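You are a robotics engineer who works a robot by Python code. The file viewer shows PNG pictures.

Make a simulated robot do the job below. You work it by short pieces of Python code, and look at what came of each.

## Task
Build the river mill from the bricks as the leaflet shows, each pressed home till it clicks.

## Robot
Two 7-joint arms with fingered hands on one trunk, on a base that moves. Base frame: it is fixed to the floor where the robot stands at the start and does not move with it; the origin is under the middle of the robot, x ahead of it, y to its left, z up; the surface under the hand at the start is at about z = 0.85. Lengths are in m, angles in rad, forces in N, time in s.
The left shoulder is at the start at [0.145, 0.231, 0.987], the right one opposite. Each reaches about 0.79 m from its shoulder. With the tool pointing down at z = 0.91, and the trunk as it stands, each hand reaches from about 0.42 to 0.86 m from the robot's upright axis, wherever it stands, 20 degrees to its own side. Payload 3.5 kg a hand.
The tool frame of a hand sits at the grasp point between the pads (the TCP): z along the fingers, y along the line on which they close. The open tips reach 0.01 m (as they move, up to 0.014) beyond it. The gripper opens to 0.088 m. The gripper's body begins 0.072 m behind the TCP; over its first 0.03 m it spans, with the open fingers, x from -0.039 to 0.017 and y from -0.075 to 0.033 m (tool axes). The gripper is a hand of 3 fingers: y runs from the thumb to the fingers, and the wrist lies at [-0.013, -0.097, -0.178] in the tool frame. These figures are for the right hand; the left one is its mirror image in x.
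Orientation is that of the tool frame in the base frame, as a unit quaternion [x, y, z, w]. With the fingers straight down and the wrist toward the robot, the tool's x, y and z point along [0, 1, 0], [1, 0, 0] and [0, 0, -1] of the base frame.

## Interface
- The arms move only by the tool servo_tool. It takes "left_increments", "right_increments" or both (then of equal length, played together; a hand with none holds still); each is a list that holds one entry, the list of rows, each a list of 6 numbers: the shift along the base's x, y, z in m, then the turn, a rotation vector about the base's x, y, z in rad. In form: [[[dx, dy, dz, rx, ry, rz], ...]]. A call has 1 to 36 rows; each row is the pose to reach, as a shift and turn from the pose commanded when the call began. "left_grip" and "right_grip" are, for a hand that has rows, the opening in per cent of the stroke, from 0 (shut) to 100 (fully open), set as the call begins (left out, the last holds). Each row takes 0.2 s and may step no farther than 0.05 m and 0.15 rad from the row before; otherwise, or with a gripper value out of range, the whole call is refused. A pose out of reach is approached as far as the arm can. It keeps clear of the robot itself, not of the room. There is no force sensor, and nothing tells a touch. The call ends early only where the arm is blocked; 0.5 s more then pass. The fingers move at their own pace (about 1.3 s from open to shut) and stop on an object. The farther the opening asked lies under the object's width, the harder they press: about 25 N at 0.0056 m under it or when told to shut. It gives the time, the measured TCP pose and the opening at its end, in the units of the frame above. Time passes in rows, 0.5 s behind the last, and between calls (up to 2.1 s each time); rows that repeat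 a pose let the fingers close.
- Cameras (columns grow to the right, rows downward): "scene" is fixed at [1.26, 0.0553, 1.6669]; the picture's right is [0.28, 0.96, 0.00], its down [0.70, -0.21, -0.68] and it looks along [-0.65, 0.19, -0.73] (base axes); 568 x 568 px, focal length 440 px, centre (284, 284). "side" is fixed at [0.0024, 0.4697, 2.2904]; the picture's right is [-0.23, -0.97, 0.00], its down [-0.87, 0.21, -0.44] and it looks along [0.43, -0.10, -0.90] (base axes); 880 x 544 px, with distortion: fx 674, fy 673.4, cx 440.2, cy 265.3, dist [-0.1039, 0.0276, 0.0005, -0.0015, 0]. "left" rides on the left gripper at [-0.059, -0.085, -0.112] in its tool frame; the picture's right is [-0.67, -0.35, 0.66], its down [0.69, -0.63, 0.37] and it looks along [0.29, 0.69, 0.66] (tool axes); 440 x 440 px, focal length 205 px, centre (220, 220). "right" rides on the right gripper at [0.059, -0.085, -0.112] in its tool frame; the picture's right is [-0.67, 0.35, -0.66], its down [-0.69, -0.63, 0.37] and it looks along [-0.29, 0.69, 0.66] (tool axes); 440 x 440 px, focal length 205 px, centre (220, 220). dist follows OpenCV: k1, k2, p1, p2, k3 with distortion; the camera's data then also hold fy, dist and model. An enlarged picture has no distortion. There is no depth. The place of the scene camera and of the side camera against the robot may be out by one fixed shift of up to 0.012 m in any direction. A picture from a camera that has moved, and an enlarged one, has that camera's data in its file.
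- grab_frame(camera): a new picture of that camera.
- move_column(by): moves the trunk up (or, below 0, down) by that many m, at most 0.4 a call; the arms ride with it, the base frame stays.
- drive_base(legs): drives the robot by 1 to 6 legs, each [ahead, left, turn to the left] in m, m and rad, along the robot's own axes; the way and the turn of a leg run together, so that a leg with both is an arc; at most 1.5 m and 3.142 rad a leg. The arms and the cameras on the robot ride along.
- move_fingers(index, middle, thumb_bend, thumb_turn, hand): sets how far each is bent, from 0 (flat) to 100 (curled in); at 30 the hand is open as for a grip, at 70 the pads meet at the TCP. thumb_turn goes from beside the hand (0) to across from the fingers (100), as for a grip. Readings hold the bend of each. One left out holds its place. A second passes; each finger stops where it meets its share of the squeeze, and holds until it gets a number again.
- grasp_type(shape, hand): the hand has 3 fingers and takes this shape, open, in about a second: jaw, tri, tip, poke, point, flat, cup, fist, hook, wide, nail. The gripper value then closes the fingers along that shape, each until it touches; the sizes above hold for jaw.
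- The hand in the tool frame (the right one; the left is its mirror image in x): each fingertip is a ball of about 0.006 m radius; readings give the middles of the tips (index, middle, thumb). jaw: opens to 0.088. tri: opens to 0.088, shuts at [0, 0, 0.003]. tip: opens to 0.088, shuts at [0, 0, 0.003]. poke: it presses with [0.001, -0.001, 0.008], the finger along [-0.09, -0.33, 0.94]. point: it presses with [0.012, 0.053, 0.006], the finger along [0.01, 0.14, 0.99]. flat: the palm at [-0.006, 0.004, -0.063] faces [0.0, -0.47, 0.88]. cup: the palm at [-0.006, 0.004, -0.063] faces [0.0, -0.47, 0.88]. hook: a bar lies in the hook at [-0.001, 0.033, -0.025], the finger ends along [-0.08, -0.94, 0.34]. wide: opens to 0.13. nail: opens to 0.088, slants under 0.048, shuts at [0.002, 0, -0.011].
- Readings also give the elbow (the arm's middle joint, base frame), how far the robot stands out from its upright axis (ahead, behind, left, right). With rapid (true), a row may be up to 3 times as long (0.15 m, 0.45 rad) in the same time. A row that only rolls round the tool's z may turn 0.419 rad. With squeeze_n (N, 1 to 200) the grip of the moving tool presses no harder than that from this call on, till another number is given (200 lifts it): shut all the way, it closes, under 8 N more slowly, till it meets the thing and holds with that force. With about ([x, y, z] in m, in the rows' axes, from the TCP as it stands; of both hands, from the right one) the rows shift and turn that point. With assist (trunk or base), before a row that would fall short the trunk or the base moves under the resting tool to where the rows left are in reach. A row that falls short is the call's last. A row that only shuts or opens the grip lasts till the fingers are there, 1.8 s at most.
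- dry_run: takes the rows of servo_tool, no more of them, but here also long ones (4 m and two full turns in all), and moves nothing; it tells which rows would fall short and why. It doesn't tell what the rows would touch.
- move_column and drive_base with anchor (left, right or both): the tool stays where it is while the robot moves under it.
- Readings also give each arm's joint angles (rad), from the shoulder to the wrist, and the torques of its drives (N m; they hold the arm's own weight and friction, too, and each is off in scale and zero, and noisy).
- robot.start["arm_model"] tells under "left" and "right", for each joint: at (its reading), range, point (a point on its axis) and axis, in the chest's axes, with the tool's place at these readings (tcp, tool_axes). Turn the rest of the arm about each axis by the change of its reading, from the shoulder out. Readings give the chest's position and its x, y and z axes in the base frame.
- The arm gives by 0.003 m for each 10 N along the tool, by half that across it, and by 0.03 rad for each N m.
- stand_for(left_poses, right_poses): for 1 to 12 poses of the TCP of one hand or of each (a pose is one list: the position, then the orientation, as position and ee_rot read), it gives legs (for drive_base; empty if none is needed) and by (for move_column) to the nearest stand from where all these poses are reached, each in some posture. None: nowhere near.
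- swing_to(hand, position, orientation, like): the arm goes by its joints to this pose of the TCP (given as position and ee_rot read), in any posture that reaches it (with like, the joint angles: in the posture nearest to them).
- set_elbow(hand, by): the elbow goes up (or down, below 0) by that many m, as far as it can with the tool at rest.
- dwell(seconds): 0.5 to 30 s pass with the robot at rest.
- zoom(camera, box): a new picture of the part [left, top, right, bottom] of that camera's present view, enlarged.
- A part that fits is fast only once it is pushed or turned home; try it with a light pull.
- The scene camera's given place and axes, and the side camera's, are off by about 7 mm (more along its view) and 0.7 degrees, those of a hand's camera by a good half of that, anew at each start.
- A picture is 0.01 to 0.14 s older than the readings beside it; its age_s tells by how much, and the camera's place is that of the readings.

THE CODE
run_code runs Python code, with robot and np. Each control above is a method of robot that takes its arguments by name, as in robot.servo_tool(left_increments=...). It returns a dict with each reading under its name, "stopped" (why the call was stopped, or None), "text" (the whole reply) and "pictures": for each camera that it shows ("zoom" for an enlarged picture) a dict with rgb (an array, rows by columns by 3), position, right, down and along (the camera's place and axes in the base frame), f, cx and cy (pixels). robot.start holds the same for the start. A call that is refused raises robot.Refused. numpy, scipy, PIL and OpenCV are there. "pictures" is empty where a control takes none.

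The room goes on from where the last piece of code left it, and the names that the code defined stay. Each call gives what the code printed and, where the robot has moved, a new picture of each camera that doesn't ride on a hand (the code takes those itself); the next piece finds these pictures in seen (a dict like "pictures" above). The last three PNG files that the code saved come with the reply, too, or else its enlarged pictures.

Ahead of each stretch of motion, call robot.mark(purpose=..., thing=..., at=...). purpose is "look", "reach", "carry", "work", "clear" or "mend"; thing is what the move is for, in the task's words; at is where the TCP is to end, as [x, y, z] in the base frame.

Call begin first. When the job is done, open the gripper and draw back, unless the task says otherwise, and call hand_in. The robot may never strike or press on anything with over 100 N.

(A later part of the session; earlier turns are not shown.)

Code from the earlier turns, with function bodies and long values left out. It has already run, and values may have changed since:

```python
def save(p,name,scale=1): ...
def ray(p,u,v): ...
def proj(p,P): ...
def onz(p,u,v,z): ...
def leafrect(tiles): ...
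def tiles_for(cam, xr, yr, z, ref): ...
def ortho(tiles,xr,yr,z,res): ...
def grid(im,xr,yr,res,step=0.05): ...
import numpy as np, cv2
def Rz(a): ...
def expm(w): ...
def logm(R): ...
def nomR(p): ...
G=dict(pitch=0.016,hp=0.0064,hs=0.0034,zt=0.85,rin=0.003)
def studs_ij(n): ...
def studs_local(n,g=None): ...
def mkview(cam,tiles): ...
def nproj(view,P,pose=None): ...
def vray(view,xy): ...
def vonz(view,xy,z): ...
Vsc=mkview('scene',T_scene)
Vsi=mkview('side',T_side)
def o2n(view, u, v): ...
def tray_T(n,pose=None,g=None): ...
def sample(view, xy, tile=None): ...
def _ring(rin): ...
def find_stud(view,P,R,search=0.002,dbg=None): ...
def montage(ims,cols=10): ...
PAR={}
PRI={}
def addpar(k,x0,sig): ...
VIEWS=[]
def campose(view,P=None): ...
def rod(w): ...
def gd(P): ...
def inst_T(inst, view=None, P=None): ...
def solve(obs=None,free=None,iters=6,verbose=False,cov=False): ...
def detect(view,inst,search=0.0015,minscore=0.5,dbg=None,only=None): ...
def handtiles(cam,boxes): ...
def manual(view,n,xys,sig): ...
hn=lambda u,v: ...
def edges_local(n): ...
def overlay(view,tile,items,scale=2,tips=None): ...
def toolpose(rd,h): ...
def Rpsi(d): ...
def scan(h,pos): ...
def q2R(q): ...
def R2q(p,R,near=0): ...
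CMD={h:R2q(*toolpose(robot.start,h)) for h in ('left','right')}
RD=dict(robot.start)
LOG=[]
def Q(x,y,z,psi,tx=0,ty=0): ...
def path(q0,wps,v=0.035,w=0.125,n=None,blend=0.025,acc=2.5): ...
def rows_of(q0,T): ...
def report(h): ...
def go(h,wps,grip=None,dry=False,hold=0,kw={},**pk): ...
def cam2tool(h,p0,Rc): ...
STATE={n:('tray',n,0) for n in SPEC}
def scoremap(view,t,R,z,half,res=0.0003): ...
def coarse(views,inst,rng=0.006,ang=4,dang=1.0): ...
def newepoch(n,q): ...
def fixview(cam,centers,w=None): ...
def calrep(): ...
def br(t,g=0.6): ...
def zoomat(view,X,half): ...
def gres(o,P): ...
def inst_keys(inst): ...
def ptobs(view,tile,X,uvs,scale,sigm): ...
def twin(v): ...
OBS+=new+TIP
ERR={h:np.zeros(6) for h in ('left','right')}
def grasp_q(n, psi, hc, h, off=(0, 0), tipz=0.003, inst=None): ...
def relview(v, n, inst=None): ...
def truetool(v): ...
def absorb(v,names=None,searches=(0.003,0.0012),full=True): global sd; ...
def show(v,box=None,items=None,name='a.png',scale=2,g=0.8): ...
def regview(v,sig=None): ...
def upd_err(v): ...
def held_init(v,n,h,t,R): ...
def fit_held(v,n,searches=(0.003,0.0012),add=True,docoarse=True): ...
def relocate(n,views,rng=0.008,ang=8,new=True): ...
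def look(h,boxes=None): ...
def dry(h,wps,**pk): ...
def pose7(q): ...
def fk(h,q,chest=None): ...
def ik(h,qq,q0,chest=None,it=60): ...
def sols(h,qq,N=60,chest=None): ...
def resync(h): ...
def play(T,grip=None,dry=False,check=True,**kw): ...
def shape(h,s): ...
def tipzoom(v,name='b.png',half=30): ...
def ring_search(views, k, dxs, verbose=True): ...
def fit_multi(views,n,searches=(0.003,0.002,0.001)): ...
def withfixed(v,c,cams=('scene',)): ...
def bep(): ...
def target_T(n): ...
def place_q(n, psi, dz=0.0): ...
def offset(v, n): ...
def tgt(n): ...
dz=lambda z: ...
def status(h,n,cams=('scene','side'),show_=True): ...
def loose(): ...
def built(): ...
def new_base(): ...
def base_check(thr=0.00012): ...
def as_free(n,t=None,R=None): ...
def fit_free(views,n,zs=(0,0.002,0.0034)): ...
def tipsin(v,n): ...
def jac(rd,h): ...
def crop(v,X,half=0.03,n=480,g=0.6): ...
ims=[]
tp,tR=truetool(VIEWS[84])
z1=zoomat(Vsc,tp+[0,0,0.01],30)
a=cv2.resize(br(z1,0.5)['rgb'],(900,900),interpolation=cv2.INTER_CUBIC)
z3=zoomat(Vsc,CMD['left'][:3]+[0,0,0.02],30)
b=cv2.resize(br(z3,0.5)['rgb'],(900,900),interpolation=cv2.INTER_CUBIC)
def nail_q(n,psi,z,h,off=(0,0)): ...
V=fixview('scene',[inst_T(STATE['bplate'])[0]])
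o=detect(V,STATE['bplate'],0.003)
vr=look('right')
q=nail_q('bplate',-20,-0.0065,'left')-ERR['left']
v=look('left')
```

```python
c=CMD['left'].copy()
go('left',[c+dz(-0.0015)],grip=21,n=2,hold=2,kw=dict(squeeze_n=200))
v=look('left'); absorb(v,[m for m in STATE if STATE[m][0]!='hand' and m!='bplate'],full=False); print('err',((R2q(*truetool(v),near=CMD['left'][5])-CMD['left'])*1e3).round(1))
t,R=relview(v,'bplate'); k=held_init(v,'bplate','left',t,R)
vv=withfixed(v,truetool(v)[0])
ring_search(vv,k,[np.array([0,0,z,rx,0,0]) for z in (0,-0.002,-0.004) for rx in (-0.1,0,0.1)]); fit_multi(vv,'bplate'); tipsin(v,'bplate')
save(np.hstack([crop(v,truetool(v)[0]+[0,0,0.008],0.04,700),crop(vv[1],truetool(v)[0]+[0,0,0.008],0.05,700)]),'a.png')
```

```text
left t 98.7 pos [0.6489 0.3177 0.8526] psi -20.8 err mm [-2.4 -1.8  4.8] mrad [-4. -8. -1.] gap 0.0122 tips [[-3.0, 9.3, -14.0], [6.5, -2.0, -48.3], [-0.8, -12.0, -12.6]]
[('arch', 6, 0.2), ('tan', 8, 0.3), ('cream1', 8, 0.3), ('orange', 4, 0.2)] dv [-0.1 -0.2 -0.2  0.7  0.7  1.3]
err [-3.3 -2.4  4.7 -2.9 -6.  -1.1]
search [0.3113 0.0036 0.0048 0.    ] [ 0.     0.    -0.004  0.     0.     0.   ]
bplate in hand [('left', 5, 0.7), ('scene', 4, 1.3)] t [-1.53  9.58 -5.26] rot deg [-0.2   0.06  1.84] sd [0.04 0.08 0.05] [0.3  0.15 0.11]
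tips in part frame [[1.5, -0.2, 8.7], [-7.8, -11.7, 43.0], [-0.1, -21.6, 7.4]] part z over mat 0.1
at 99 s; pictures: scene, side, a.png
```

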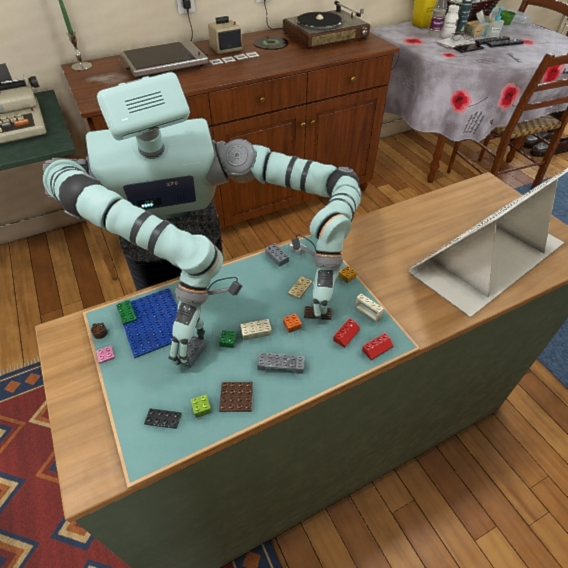

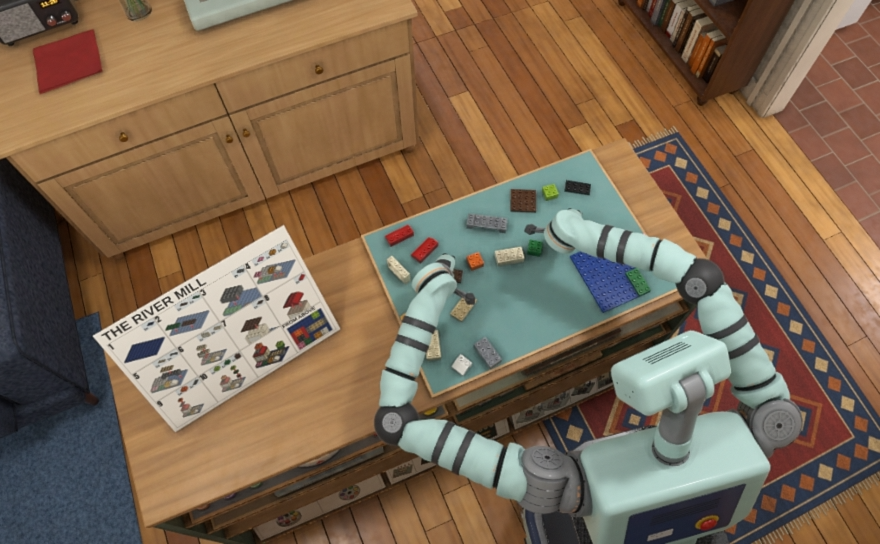

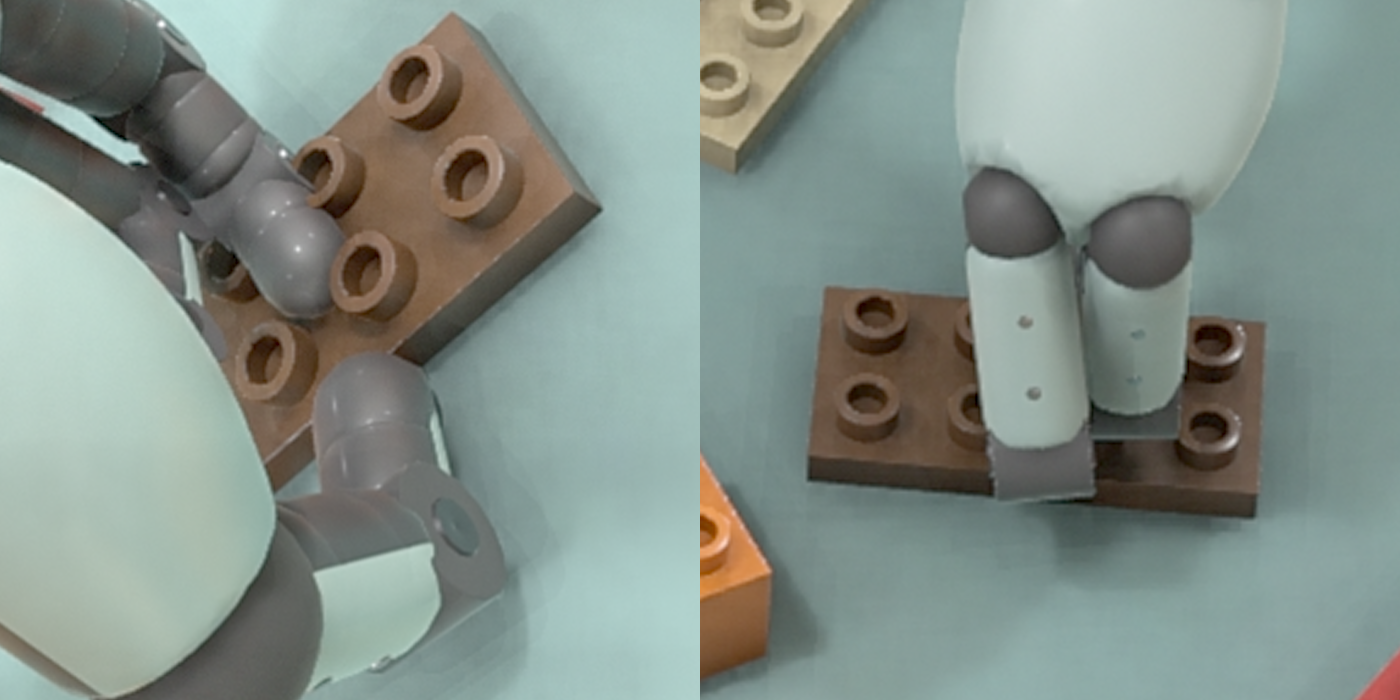

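```python
c=CMD['left'].copy()
T=np.array([c,c,c+dz(0.003),c+dz(0.008),c+dz(0.014),c+dz(0.018)])
play({'left':T},{'left':0},squeeze_n=200)
v=look('left'); absorb(v,[m for m in STATE if STATE[m][0]!='hand' and m!='bplate'],full=False); print('err',((R2q(*truetool(v),near=CMD['left'][5])-CMD['left'])*1e3).round(1))
vv=withfixed(v,truetool(v)[0])
save(np.hstack([crop(v,truetool(v)[0]+[0,0,0.008],0.04,700),crop(vv[1],truetool(v)[0]+[0,0,0.008],0.05,700)]),'a.png')
```

```text
left t 100.6 pos [0.6488 0.3169 0.8681] psi -20.8 err mm [-2.5 -2.6  2.3] mrad [-1. -1. -1.] gap 0.0 tips [[-4.9, -3.2, -13.6], [7.1, -2.8, -46.2], [0.0, 4.6, -16.8]]
[('arch', 11, 0.3), ('tan', 8, 0.3), ('cream1', 8, 0.4), ('orange', 4, 0.2), ('green', 2, 0.3)] dv [-0.6 -1.4 -1.2 -0.4  0.3  0.6]
err [-2.5 -3.   1.5 -0.6 -2.6 -0.2]
at 106 s; pictures: scene, side, a.png
```

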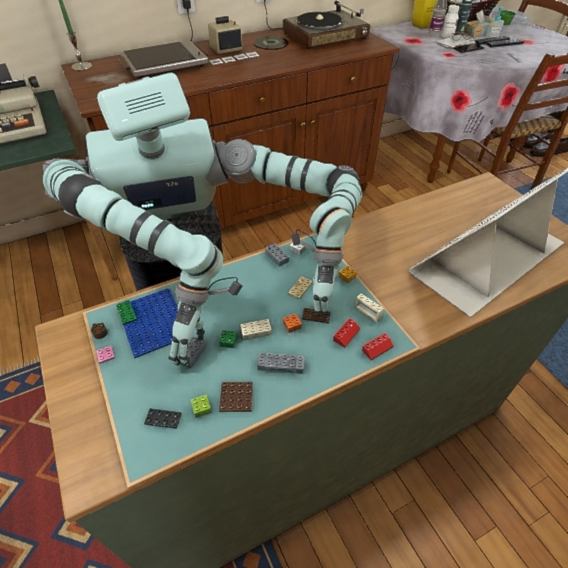

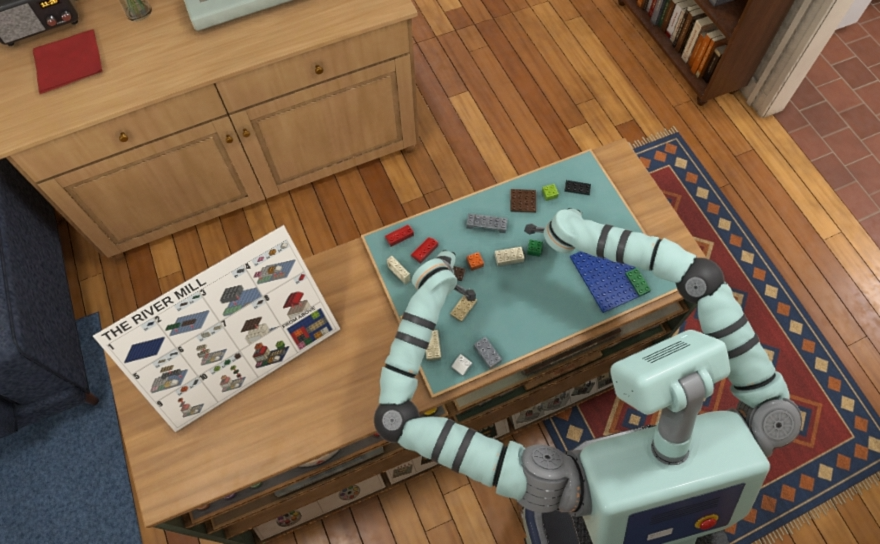

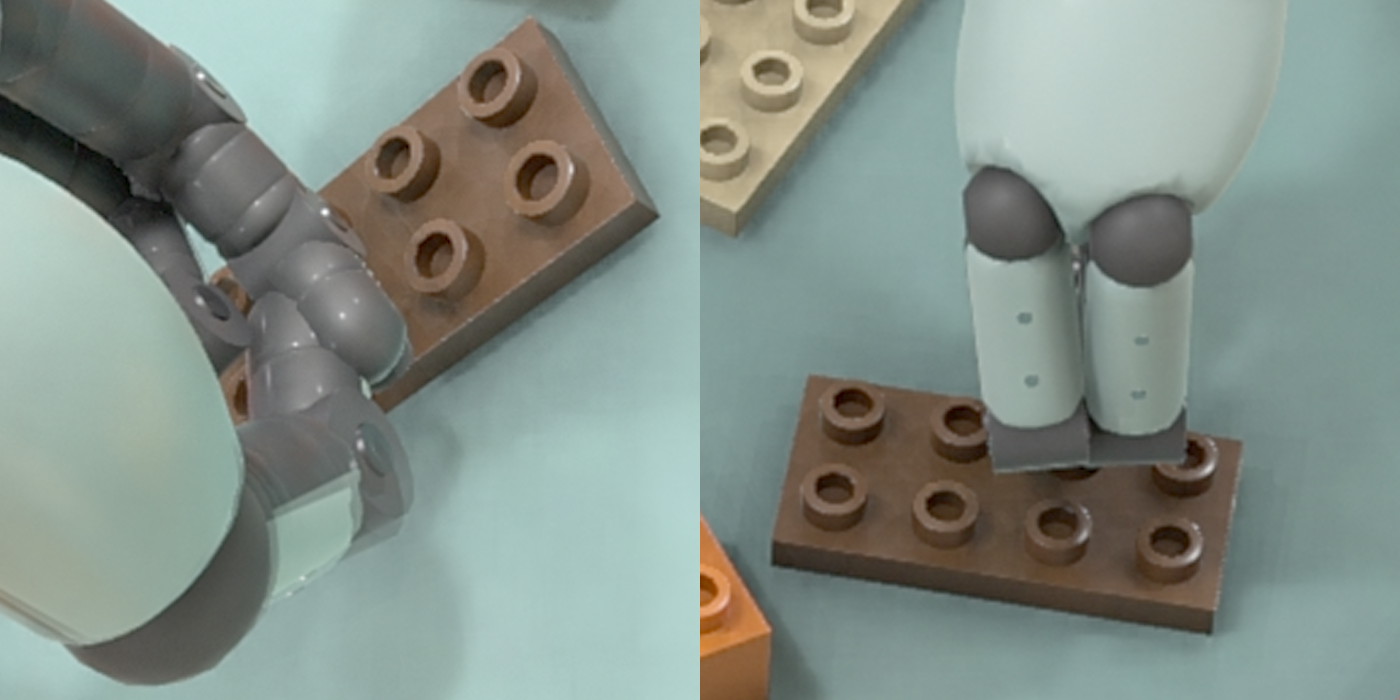

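```python
def crop2(v,X,half=0.03,n=700,g=0.6,items=(),tips=True):
    im=crop(v,X,half,n,g).copy(); pose=campose(v); c=nproj(v,np.asarray(X,float),pose); d=(np.asarray(X)-pose[0])@pose[1][:,2]
    def px(P): return (((nproj(v,P,pose)-c)/(half/d)+1)/2*(n-1)*16).round().astype(np.int32)
    for it in items:
        if isinstance(it[1],str): nn=it[1]; t,R=inst_T(it,v); col=(255,255,0)
        else: nn,(t,R),col=it
        for e in px(t+edges_local(nn)@R.T): cv2.line(im,tuple(map(int,e[0])),tuple(map(int,e[1])),col,1,cv2.LINE_AA,4)
        for s in px(t+studs_local(nn)@R.T): cv2.circle(im,tuple(map(int,s)),24,col,-1,cv2.LINE_AA,4)
    if tips and 'tips' in v:
        tp,tR=truetool(v)
        for cc in tp+v['tips']@tR.T:
            dd=cc-pose[0]; dn=dd/np.linalg.norm(dd); u=np.cross(dn,[0,0,1.]); u/=np.linalg.norm(u); w=np.cross(dn,u); th=np.linspace(0,2*np.pi,40)
            cv2.polylines(im,[px(cc+0.006*(np.cos(th)[:,None]*u+np.sin(th)[:,None]*w))],True,(255,0,255),1,cv2.LINE_AA,4)
    return im
lv=[x for x in VIEWS if x['cam']=='left']; print([(x['id'],x.get('t')) for x in lv])
ims=[crop2(x,truetool(x)[0]+[0,0,0.008],0.03,600,0.55) for x in lv[-3:]]
ims2=[crop2(VIEWS[i],truetool(VIEWS[i])[0]+[0,0,0.008],0.03,600,0.55) for i in (40,43,45)]
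save(np.vstack([np.hstack(ims),np.hstack(ims2)]),'c3.png')
```

```text
[(2, None), (7, 3.7), (9, None), (19, 16.1), (87, 95.5), (90, 97.2), (91, 98.7), (93, 100.6)]
at 106 s; pictures: c3.png
```

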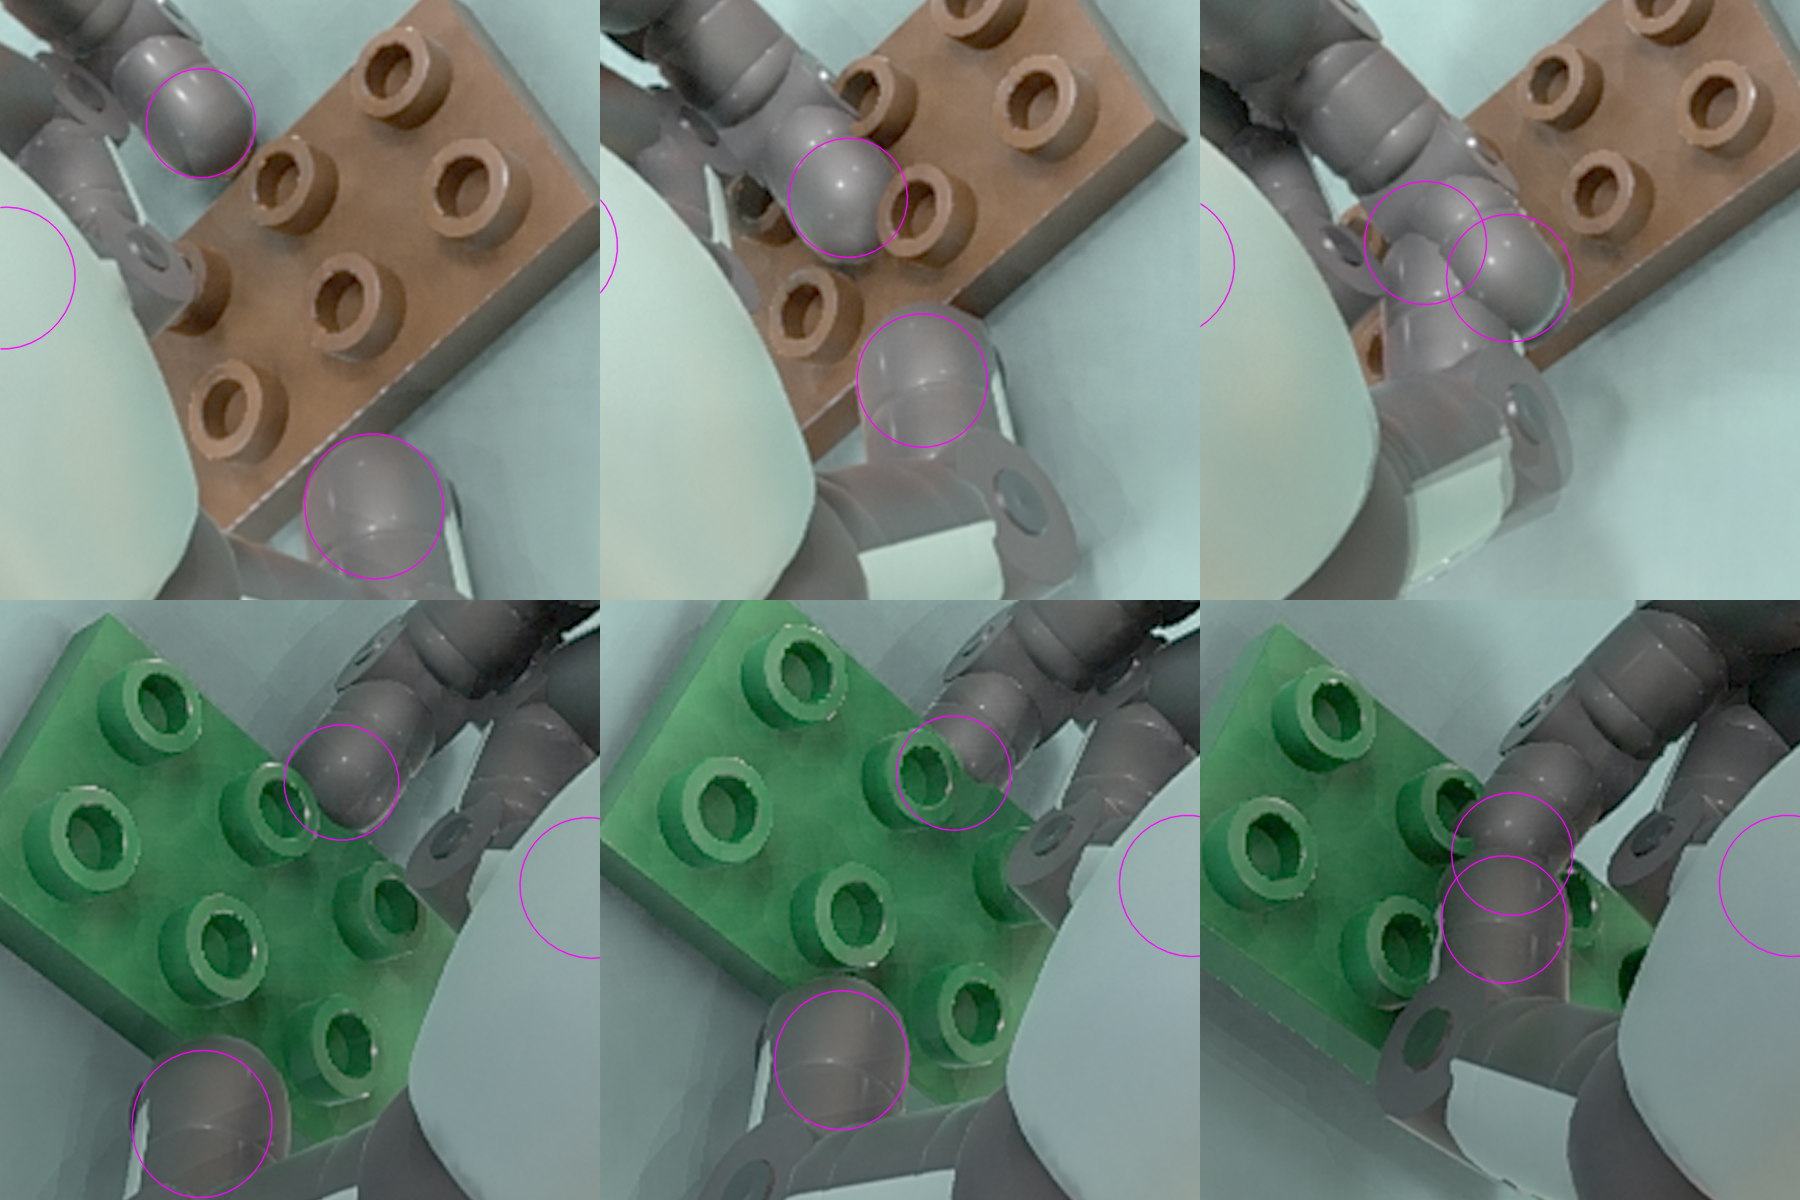

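```python
for v in VIEWS:
    if v['cam'] in('right','left') and 'tips' in v:
        h=v['cam']; L=[(rd,cm) for rd,cm in LOG if abs(rd['t']-v['t'])<0.05]
        if not L: continue
        rd,cm=L[-1]; tp,tR=truetool(v); e=(R2q(tp,tR,near=cm[h][5])-cm[h])*1e3; Tz=((tp+v['tips']@tR.T)[:,2]-G['zt'])*1e3
        nob=sum(len(o['idx']) for o in OBS if o['view']==v['id'])
        print(v['id'],h[0],v['t'],rd[h+'_shape'],'cmd z %.1f'%((cm[h][2]-G['zt'])*1e3),'err',e.round(1),'gap %.1f'%(rd[h+'_finger_gap']*1e3),'tip h',Tz.round(1),'nobs',nob)
```

```text
4 r 3.7 jaw cmd z 57.3 err [-2.6 -1.2 -1.7 -3.3 -1.8  3. ] gap 79.9 tip h [51.8 52.8 52.4] nobs 38
7 l 3.7 jaw cmd z 228.2 err [-1.   0.   0.2  0.2 -0.4 -0.6] gap 87.5 tip h [226.8 225.  226.9] nobs 102
10 r 5.3 jaw cmd z 14.0 err [-2.6 -1.4 -1.5 -0.3 -2.1  3.5] gap 69.5 tip h [ 9.7  8.8 10.3] nobs 33
11 r 7.0 jaw cmd z 11.6 err [-2.1 -2.  -0.5 -0.7 -3.8  2.4] gap 46.7 tip h [7.1 8.7 8. ] nobs 23
12 r 9.1 jaw cmd z 8.6 err [-3.1 -0.8  0.1 -1.1 -3.9  3.6] gap 70.4 tip h [4.9 6.  6.9] nobs 31
14 r 10.2 jaw cmd z 8.6 err [-2.6 -1.5  1.9 -0.1 -4.6  2.8] gap 47.4 tip h [7.9 7.  7.7] nobs 23
15 r 11.9 jaw cmd z 34.6 err [-1.6 -0.7 -1.3  2.3 -6.9  4.3] gap 10.8 tip h [30.8 30.2 31.5] nobs 0
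16 r 11.9 jaw cmd z 34.6 err [-1.6 -1.2 -2.5  0.1 -1.   3.2] gap 10.8 tip h [29.6 29.1 30.4] nobs 31
18 r 16.1 jaw cmd z 9.4 err [-2.9 -1.   1.7 -0.1 -0.7 -1.9] gap 51.0 tip h [8.3 8.  8.3] nobs 24
19 l 16.1 jaw cmd z 228.2 err [-1.6  0.1  0.4  0.1 -0.5 -0.6] gap 87.5 tip h [227.1 225.3 227.1] nobs 84
20 r 17.7 jaw cmd z 9.7 err [-2.2 -1.5 -0.7 -1.9 -0.8 -1.9] gap 73.0 tip h [4.8 5.6 6.9] nobs 30
22 r 18.6 jaw cmd z 9.7 err [-2.2 -1.4 -0.9 -1.4  0.1 -1.7] gap 62.6 tip h [4.2 5.3 6.5] nobs 23
23 r 19.7 jaw cmd z 9.7 err [-2.4 -1.3  1.   0.6  3.3 -1.7] gap 56.0 tip h [8.  8.1 8.3] nobs 24
24 r 20.6 jaw cmd z 5.7 err [-2.9 -1.9  3.  -0.5  0.6 -1.5] gap 57.1 tip h [4.9 6.2 6. ] nobs 24
25 r 21.9 jaw cmd z 24.7 err [-2.3 -0.5 -1.8 -0.9  1.5 -1.5] gap 57.0 tip h [19.  18.9 20.8] nobs 31
27 r 24.6 jaw cmd z 9.6 err [-2.1 -2.  -1.1 -2.6  3.2 -0.4] gap 62.6 tip h [5.2 6.1 6.5] nobs 24
28 r 25.8 jaw cmd z 24.6 err [-2.  -1.5 -2.  -1.5  4.6 -0.6] gap 59.2 tip h [19.6 20.2 21.2] nobs 25
29 r 29.8 jaw cmd z 10.1 err [-1.5 -1.  -1.4 -1.9 -4.7 -2.4] gap 61.5 tip h [5.8 6.3 6.8] nobs 36
32 r 34.2 tip cmd z 10.6 err [-0.4 -0.2 -1.8  2.4  0.7  0.5] gap 70.1 tip h [ 5.8 49.   6.6] nobs 43
33 r 36.3 tip cmd z 10.6 err [-0.7  0.2  0.5  1.7 -0.3  0.9] gap 27.4 tip h [ 7.6 52.7  7.5] nobs 41
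35 r 38.8 tip cmd z 10.6 err [-0.9  0.3  0.4  3.8 -6.1  4.7] gap 28.4 tip h [ 6.8 51.2  9.5] nobs 25
37 r 44.1 nail cmd z 25.1 err [-0.7  0.3 -1.3  0.8 -3.9 -6.3] gap 41.4 tip h [34.8 63.8 34.4] nobs 48
39 r 45.7 nail cmd z -3.4 err [-0.9  0.1 -1.6  0.4 -5.4 -3.3] gap 41.3 tip h [ 5.9 34.9  5.7] nobs 33
40 r 46.9 nail cmd z -4.4 err [-1.3 -1.  -0.9  1.  -5.5 -4.2] gap 26.6 tip h [ 5.1 34.6  6.1] nobs 32
41 r 48.2 nail cmd z 19.6 err [-0.3  0.6 -1.1  0.7 -4.6 -3.2] gap 1.9 tip h [27.9 58.8 31.1] nobs 44
43 r 51.5 nail cmd z -5.8 err [-1.  -0.1  0.7  4.2 -3.1 -7.7] gap 21.2 tip h [ 5.6 35.1  5.7] nobs 35
45 r 52.8 nail cmd z 16.2 err [-0.7  0.9 -1.3  3.7 -1.9 -7.1] gap 0.1 tip h [26.6 55.2 27.1] nobs 45
48 r 57.4 nail cmd z 16.7 err [-1.1  0.  -1.1 -1.7 -1.1  1.2] gap 0.1 tip h [28.  55.7 30.2] nobs 38
51 r 58.5 nail cmd z 8.8 err [-1.4  1.2 -1.1 -4.8 -3.1 -3.4] gap 0.1 tip h [20.3 47.5 22.3] nobs 39
54 r 59.7 nail cmd z 2.6 err [-1.1 -0.3  2.5 -2.4 -5.3 -1.7] gap 0.1 tip h [19.2 48.8 21.8] nobs 37
61 r 60.8 nail cmd z 6.6 err [-1.1  1.7 -1.6 -4.8 -4.1 -0.3] gap 44.9 tip h [14.4 44.2 16.1] nobs 34
65 r 65.4 nail cmd z 2.2 err [ -1.9   1.5   5.1   1.7 -10.8  -1.8] gap 8.1 tip h [21.2 50.5 22.5] nobs 41
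72 r 81.5 jaw cmd z 14.9 err [-0.9 -1.1 -0.3 -2.3 -7.1 -3.5] gap 55.9 tip h [12.  11.  12.9] nobs 55
74 r 83.2 jaw cmd z 44.9 err [-0.5 -0.1 -1.2 -0.8 -4.7 -3.4] gap 44.5 tip h [40.6 40.6 42.1] nobs 79
78 r 88.5 jaw cmd z 11.2 err [-0.7  0.5  0.  -2.6 -1.  -7.8] gap 57.1 tip h [7.5 7.7 9.3] nobs 54
80 r 89.5 jaw cmd z 18.2 err [-1.3  0.8 -0.1 -2.5 -1.  -7.9] gap 56.1 tip h [15.4 13.8 15.1] nobs 60
82 r 90.5 jaw cmd z 11.2 err [-0.4  0.1  0.7 -2.9 -1.6 -7.7] gap 51.0 tip h [8.5 8.1 9.8] nobs 54
84 r 91.4 jaw cmd z 20.2 err [-1.1  1.2 -1.  -1.4 -0.1 -7.9] gap 50.4 tip h [14.5 15.3 15.5] nobs 60
87 l 95.5 nail cmd z 14.1 err [-2.5 -1.2  1.9 -0.8 -5.5 -0.4] gap 41.9 tip h [26.5 55.3 28.3] nobs 42
88 r 95.5 jaw cmd z 20.2 err [-0.7  1.4 -1.3 -1.7  0.1 -7.7] gap 50.4 tip h [14.2 15.1 15.2] nobs 62
90 l 97.2 nail cmd z -8.4 err [-2.8 -2.8  3.5 -1.4 -3.6  0.5] gap 39.0 tip h [ 6.4 36.3  7.1] nobs 34
91 l 98.7 nail cmd z -9.9 err [-3.3 -2.4  4.7 -2.9 -6.  -1.1] gap 12.2 tip h [ 8.8 43.1  7.4] nobs 26
93 l 100.6 nail cmd z 8.1 err [-2.5 -3.   1.5 -0.6 -2.6 -0.2] gap 0.0 tip h [23.3 55.8 26.4] nobs 33
at 106 s; pictures: none, as the robot has not moved
```

```python
keep=dict(STATE)
ims=[]
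for i,q0 in ((72,('tray','gray1',3)),(74,('tray','gray1',3)),(78,('tray','gray1',3)),(80,('tray','gray1',3)),(82,('tray','gray1',3)),(84,('tray','gray1',3))):
    v=VIEWS[i]; t,R=inst_T(q0); k=as_free('gray1',t,R); PRI[k]=PRI[k] 
    best=None; base=PAR[k].copy()
    for z in (0,0.002,0.004,0.007):
        PAR[k][:]=base+dz(z); b=coarse([v],k,0.005,6,1.5)
        if best is None or b[0]>best[0][0]: best=(b,z)
    b,z=best; PAR[k][:]=base+dz(z); R=inst_T(k)[1]; PAR[k][:3]+=R@[b[1],b[2],0]; PAR[k][5]+=b[3]
    for s in (0.003,0.002,0.001):
        ob=[o for o in [detect(v,k,s)] if o]; s_=solve(ob,free=lambda kk:kk==k,iters=10)
    t,R=inst_T(k); tp,tR=truetool(v)
    print(i,len(ob[0]['idx']),'xy',(t[:2]*1e3).round(1),'z %.1f'%((t[2]-G['zt'])*1e3),'rot',np.degrees(PAR[k][3:]).round(1),'sd z %.2f'%(s_[k][2]*1e3),'tips',(((tp+v['tips']@tR.T)-t)@R*1e3).round(1).tolist())
    ims.append(crop2(v,t+[0,0,0.012],0.05,600,0.5,items=[k]))
STATE.update(keep)
save(np.vstack([np.hstack(ims[:3]),np.hstack(ims[3:])]),'c4.png')
```

```text
72 7 xy [690.1  13.6] z -0.3 rot [ -0.1   0.1 -43.7] sd z 0.39 tips [[33.2, 7.2, 12.3], [33.7, -7.0, 11.3], [-36.1, 1.1, 13.3]]
74 6 xy [686.9  15.7] z -0.2 rot [ -0.1  -0.5 -40. ] sd z 0.37 tips [[15.2, 7.6, 40.7], [37.3, -7.7, 40.6], [-32.3, 5.1, 42.5]]
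78 6 xy [685.8  16.5] z -0.1 rot [ -0.1   0.2 -40.4] sd z 0.50 tips [[34.7, 7.1, 7.8], [34.5, -6.5, 7.9], [-35.1, 1.9, 9.3]]
80 7 xy [685.4  16.4] z 0.2 rot [  0.3   0.7 -41.4] sd z 0.41 tips [[32.9, 8.4, 15.7], [33.7, -6.5, 14.0], [-35.3, 1.4, 14.5]]
82 6 xy [686.7  15.1] z -0.3 rot [ -0.2   0.2 -41.4] sd z 0.52 tips [[31.7, 7.7, 8.8], [32.2, -5.5, 8.3], [-33.5, 2.7, 10.1]]
84 6 xy [685.6  16.6] z 6.7 rot [  0.    0.7 -41.6] sd z 0.52 tips [[31.6, 8.6, 8.1], [32.7, -5.4, 8.9], [-31.8, 2.7, 8.5]]
at 106 s; pictures: c4.png
```

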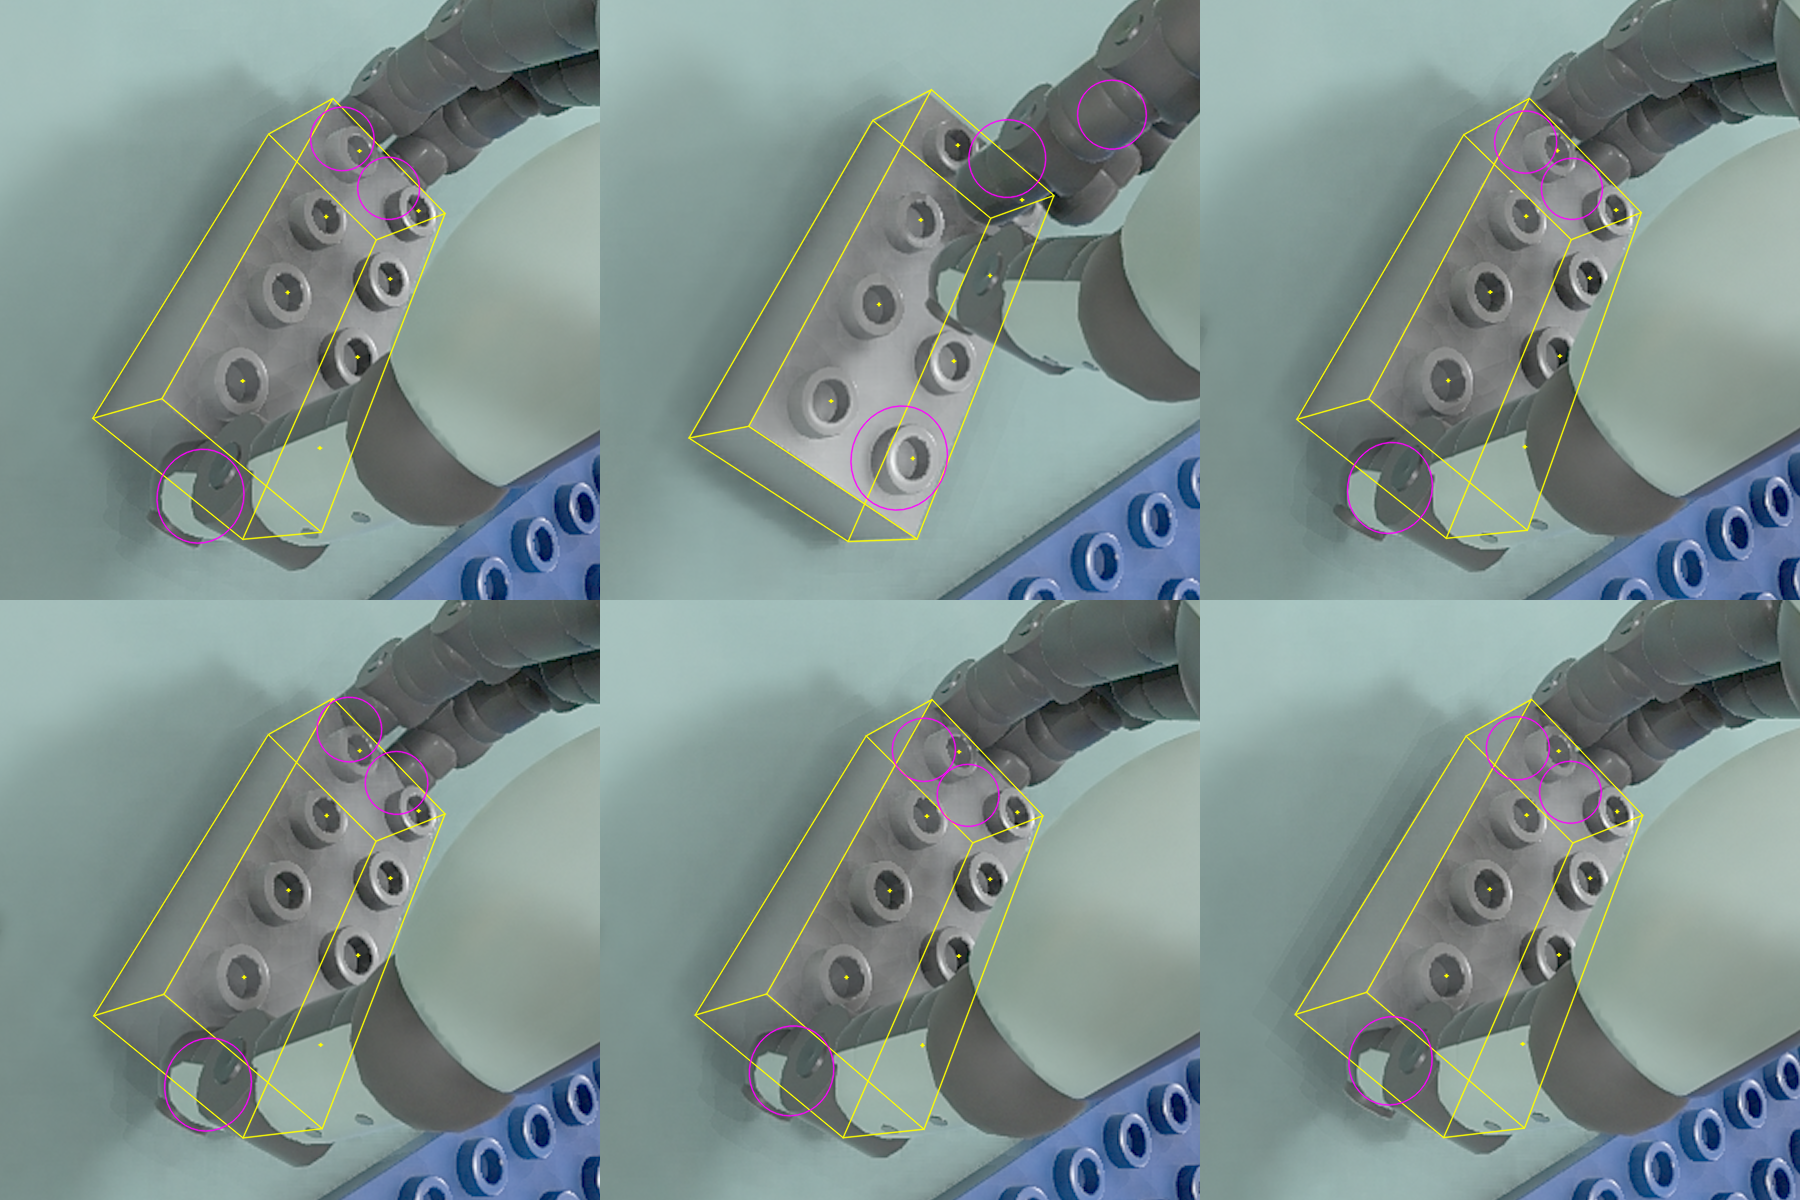

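```python
v=look('left'); absorb(v,[m for m in STATE if STATE[m][0]!='hand' and m!='bplate'],full=False); upd_err(v)
q0=PAR[('tray','bplate',0)]; newepoch('bplate',q0+np.r_[0.02*np.cos(-0.36),0.02*np.sin(-0.36),-0.08]); V=fixview('scene',[inst_T(STATE['bplate'])[0]])
relocate('bplate',[V,v],0.010,10,new=False)
save(np.hstack([crop2(v,inst_T(STATE['bplate'])[0],0.045,600,items=[STATE['bplate']]),crop2(V,inst_T(STATE['bplate'])[0],0.06,600,items=[STATE['bplate']])]),'a.png')
print(ERR['left'].round(4))
```

```text
[('arch', 11, 0.3), ('tan', 8, 0.2), ('cream1', 8, 0.3), ('orange', 4, 0.2), ('green', 2, 0.6)] dv [-0.5 -1.3 -1.2 -0.7  0.5  0.5]
bplate coarse [ 0.9944  0.006  -0.0024 -0.0349] [('scene', 6, np.float64(0.3)), ('left', 5, np.float64(0.3))] [ 0.6625  0.3061 -2.0566]
[-0.0025 -0.003   0.0015 -0.0007 -0.0024 -0.0002]
at 106 s; pictures: a.png
```

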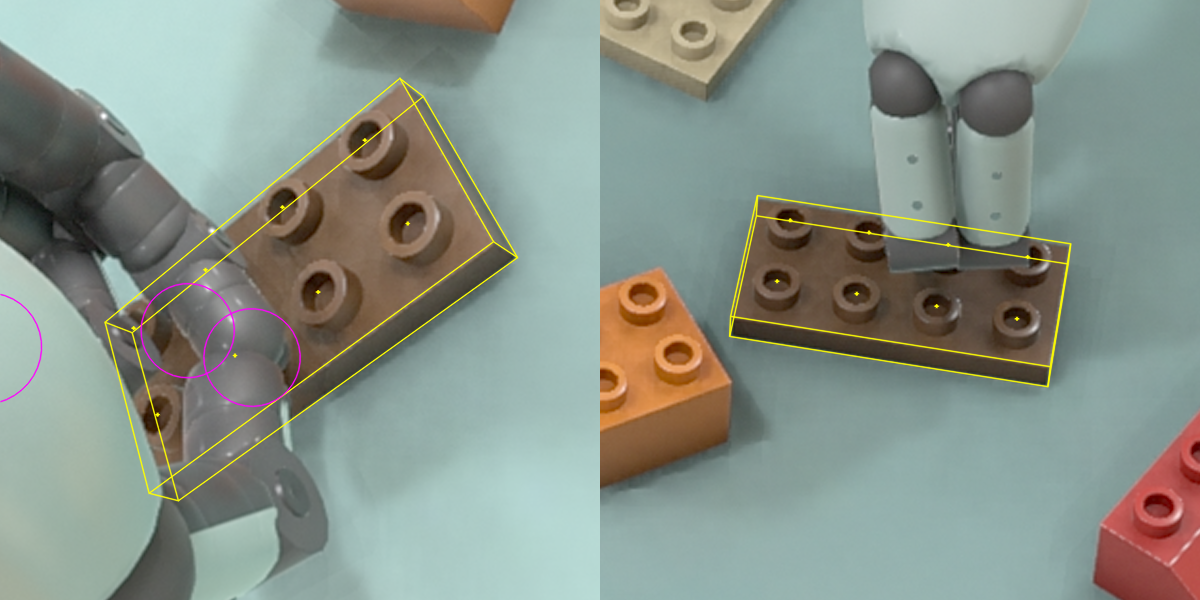

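```python
robot.mark(purpose='mend',thing='brown 2x4 plate',at=[float(x) for x in nail_q('bplate',-25,-0.004,'left')[:3]])
q=nail_q('bplate',-25,0,'left')-ERR['left']; q[2]=G['zt']-0.0058
go('left',[q+dz(0.012),q+dz(0.004),q],grip=46,v=0.007,blend=0.004)
def peek(h,n,zs=(0,),rxs=(0,),name='a.png',new=True,half=0.04):
    v=look(h); absorb(v,[m for m in STATE if STATE[m][0] not in('hand','free') and m!=n],full=False); print('err',((R2q(*truetool(v),near=CMD[h][5])-CMD[h])*1e3).round(1))
    if new or STATE[n][0]!='hand':
        t,R=relview(v,n); k=held_init(v,n,h,t,R)
    k=STATE[n]; vv=withfixed(v,truetool(v)[0])
    ring_search(vv,k,[np.array([0,0,z,rx,0,0]) for z in zs for rx in rxs]); fit_multi(vv,n); tipsin(v,n)
    c=inst_T(k,v)[0]+[0,0,0.006]
    save(np.hstack([crop2(v,c,half,600,items=[k]),crop2(vv[1],c,half*1.3,600,items=[k])]),name); return v
v=peek('left','bplate')
```

```text
left t 107.2 pos [0.6638 0.3087 0.8527] psi -27.7 err mm [-1.5 -1.1  0.8] mrad [ 3. -0.  1.] gap 0.0403 tips [[-0.5, 25.9, -11.3], [6.3, -2.7, -39.5], [-1.3, -27.5, -11.1]]
[('arch', 11, 0.4), ('tan', 6, 0.2), ('cream1', 8, 0.2), ('red2', 1, 0.1), ('orange', 4, 0.2), ('green', 1, 1.4)] dv [-0.4 -0.8 -0.8 -0.   1.8 -0.5]
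err [-3.4 -2.   1.8  3.4 -0.2  0.6]
search [0.8084 0.     0.     0.    ] [0 0 0 0 0 0]
bplate in hand [('left', 5, 0.7), ('scene', 4, 1.3)] t [-1.19  1.28 -4.04] rot deg [-0.06  0.08  0.01] sd [0.04 0.07 0.05] [0.31 0.15 0.11]
tips in part frame [[-0.7, 24.7, 7.1], [-7.4, -3.8, 35.5], [0.1, -28.7, 7.2]] part z over mat 0.1
at 107 s; pictures: scene, side, a.png
```

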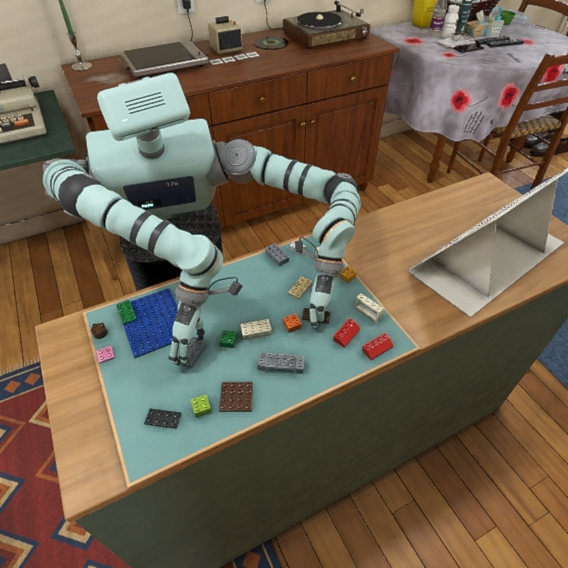

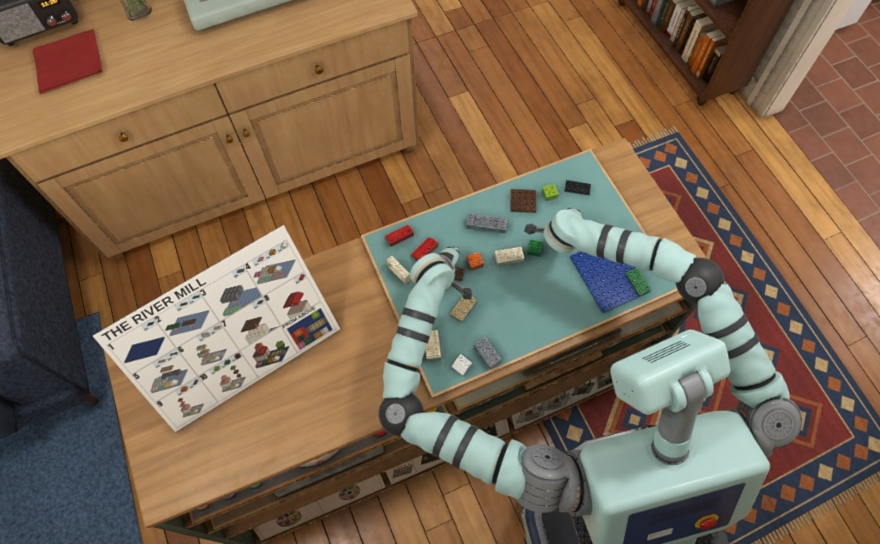

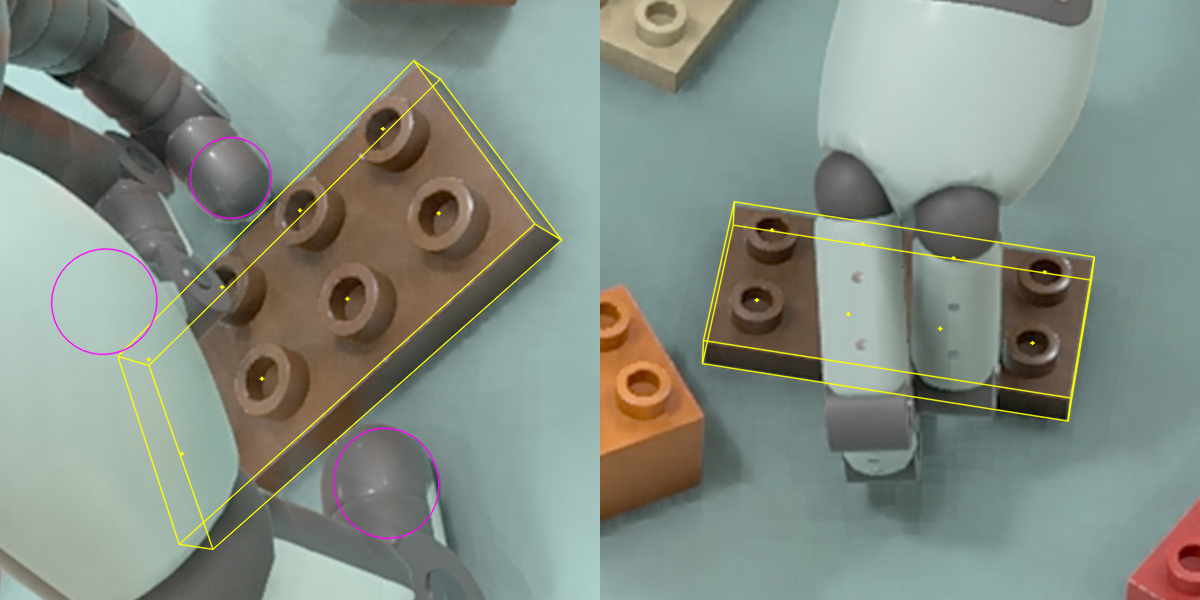

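```python
c=CMD['left'].copy()
go('left',[c+dz(-0.0008)],grip=28,n=1,hold=1,kw=dict(squeeze_n=200))
v=peek('left','bplate',zs=(0,-0.002),rxs=(-0.1,0,0.1)); print(RD['left_bend'])
```

```text
left t 108.5 pos [0.661  0.3087 0.8546] psi -27.6 err mm [-4.3 -1.1  3.5] mrad [ 3. -0.  3.] gap 0.0181 tips [[-4.6, 4.8, -17.3], [7.5, -2.8, -43.3], [-2.3, -7.5, -16.6]]
[('arch', 10, 0.2), ('tan', 6, 0.4), ('cream1', 8, 0.3), ('red2', 1, 0.3), ('orange', 4, 0.2), ('green', 1, 1.3)] dv [-0.5 -0.6  0.5  1.9  1.1  0.1]
err [-3.8 -1.2  3.2  3.9 -0.3  2.2]
search [ 0.5829  0.0009 -0.0024 -0.0349] [0 0 0 0 0 0]
bplate in hand [('left', 3, 0.5), ('scene', 4, 1.2)] t [-2.1  -1.52 -3.42] rot deg [ 0.04 -0.14  0.66] sd [0.05 0.11 0.08] [0.39 0.23 0.16]
tips in part frame [[2.5, 6.4, 13.8], [-9.4, -1.2, 39.9], [0.3, -5.9, 13.2]] part z over mat 0.0
[78.0, 95.0, 55.0, 100.0]
at 108 s; pictures: scene, side, a.png
```

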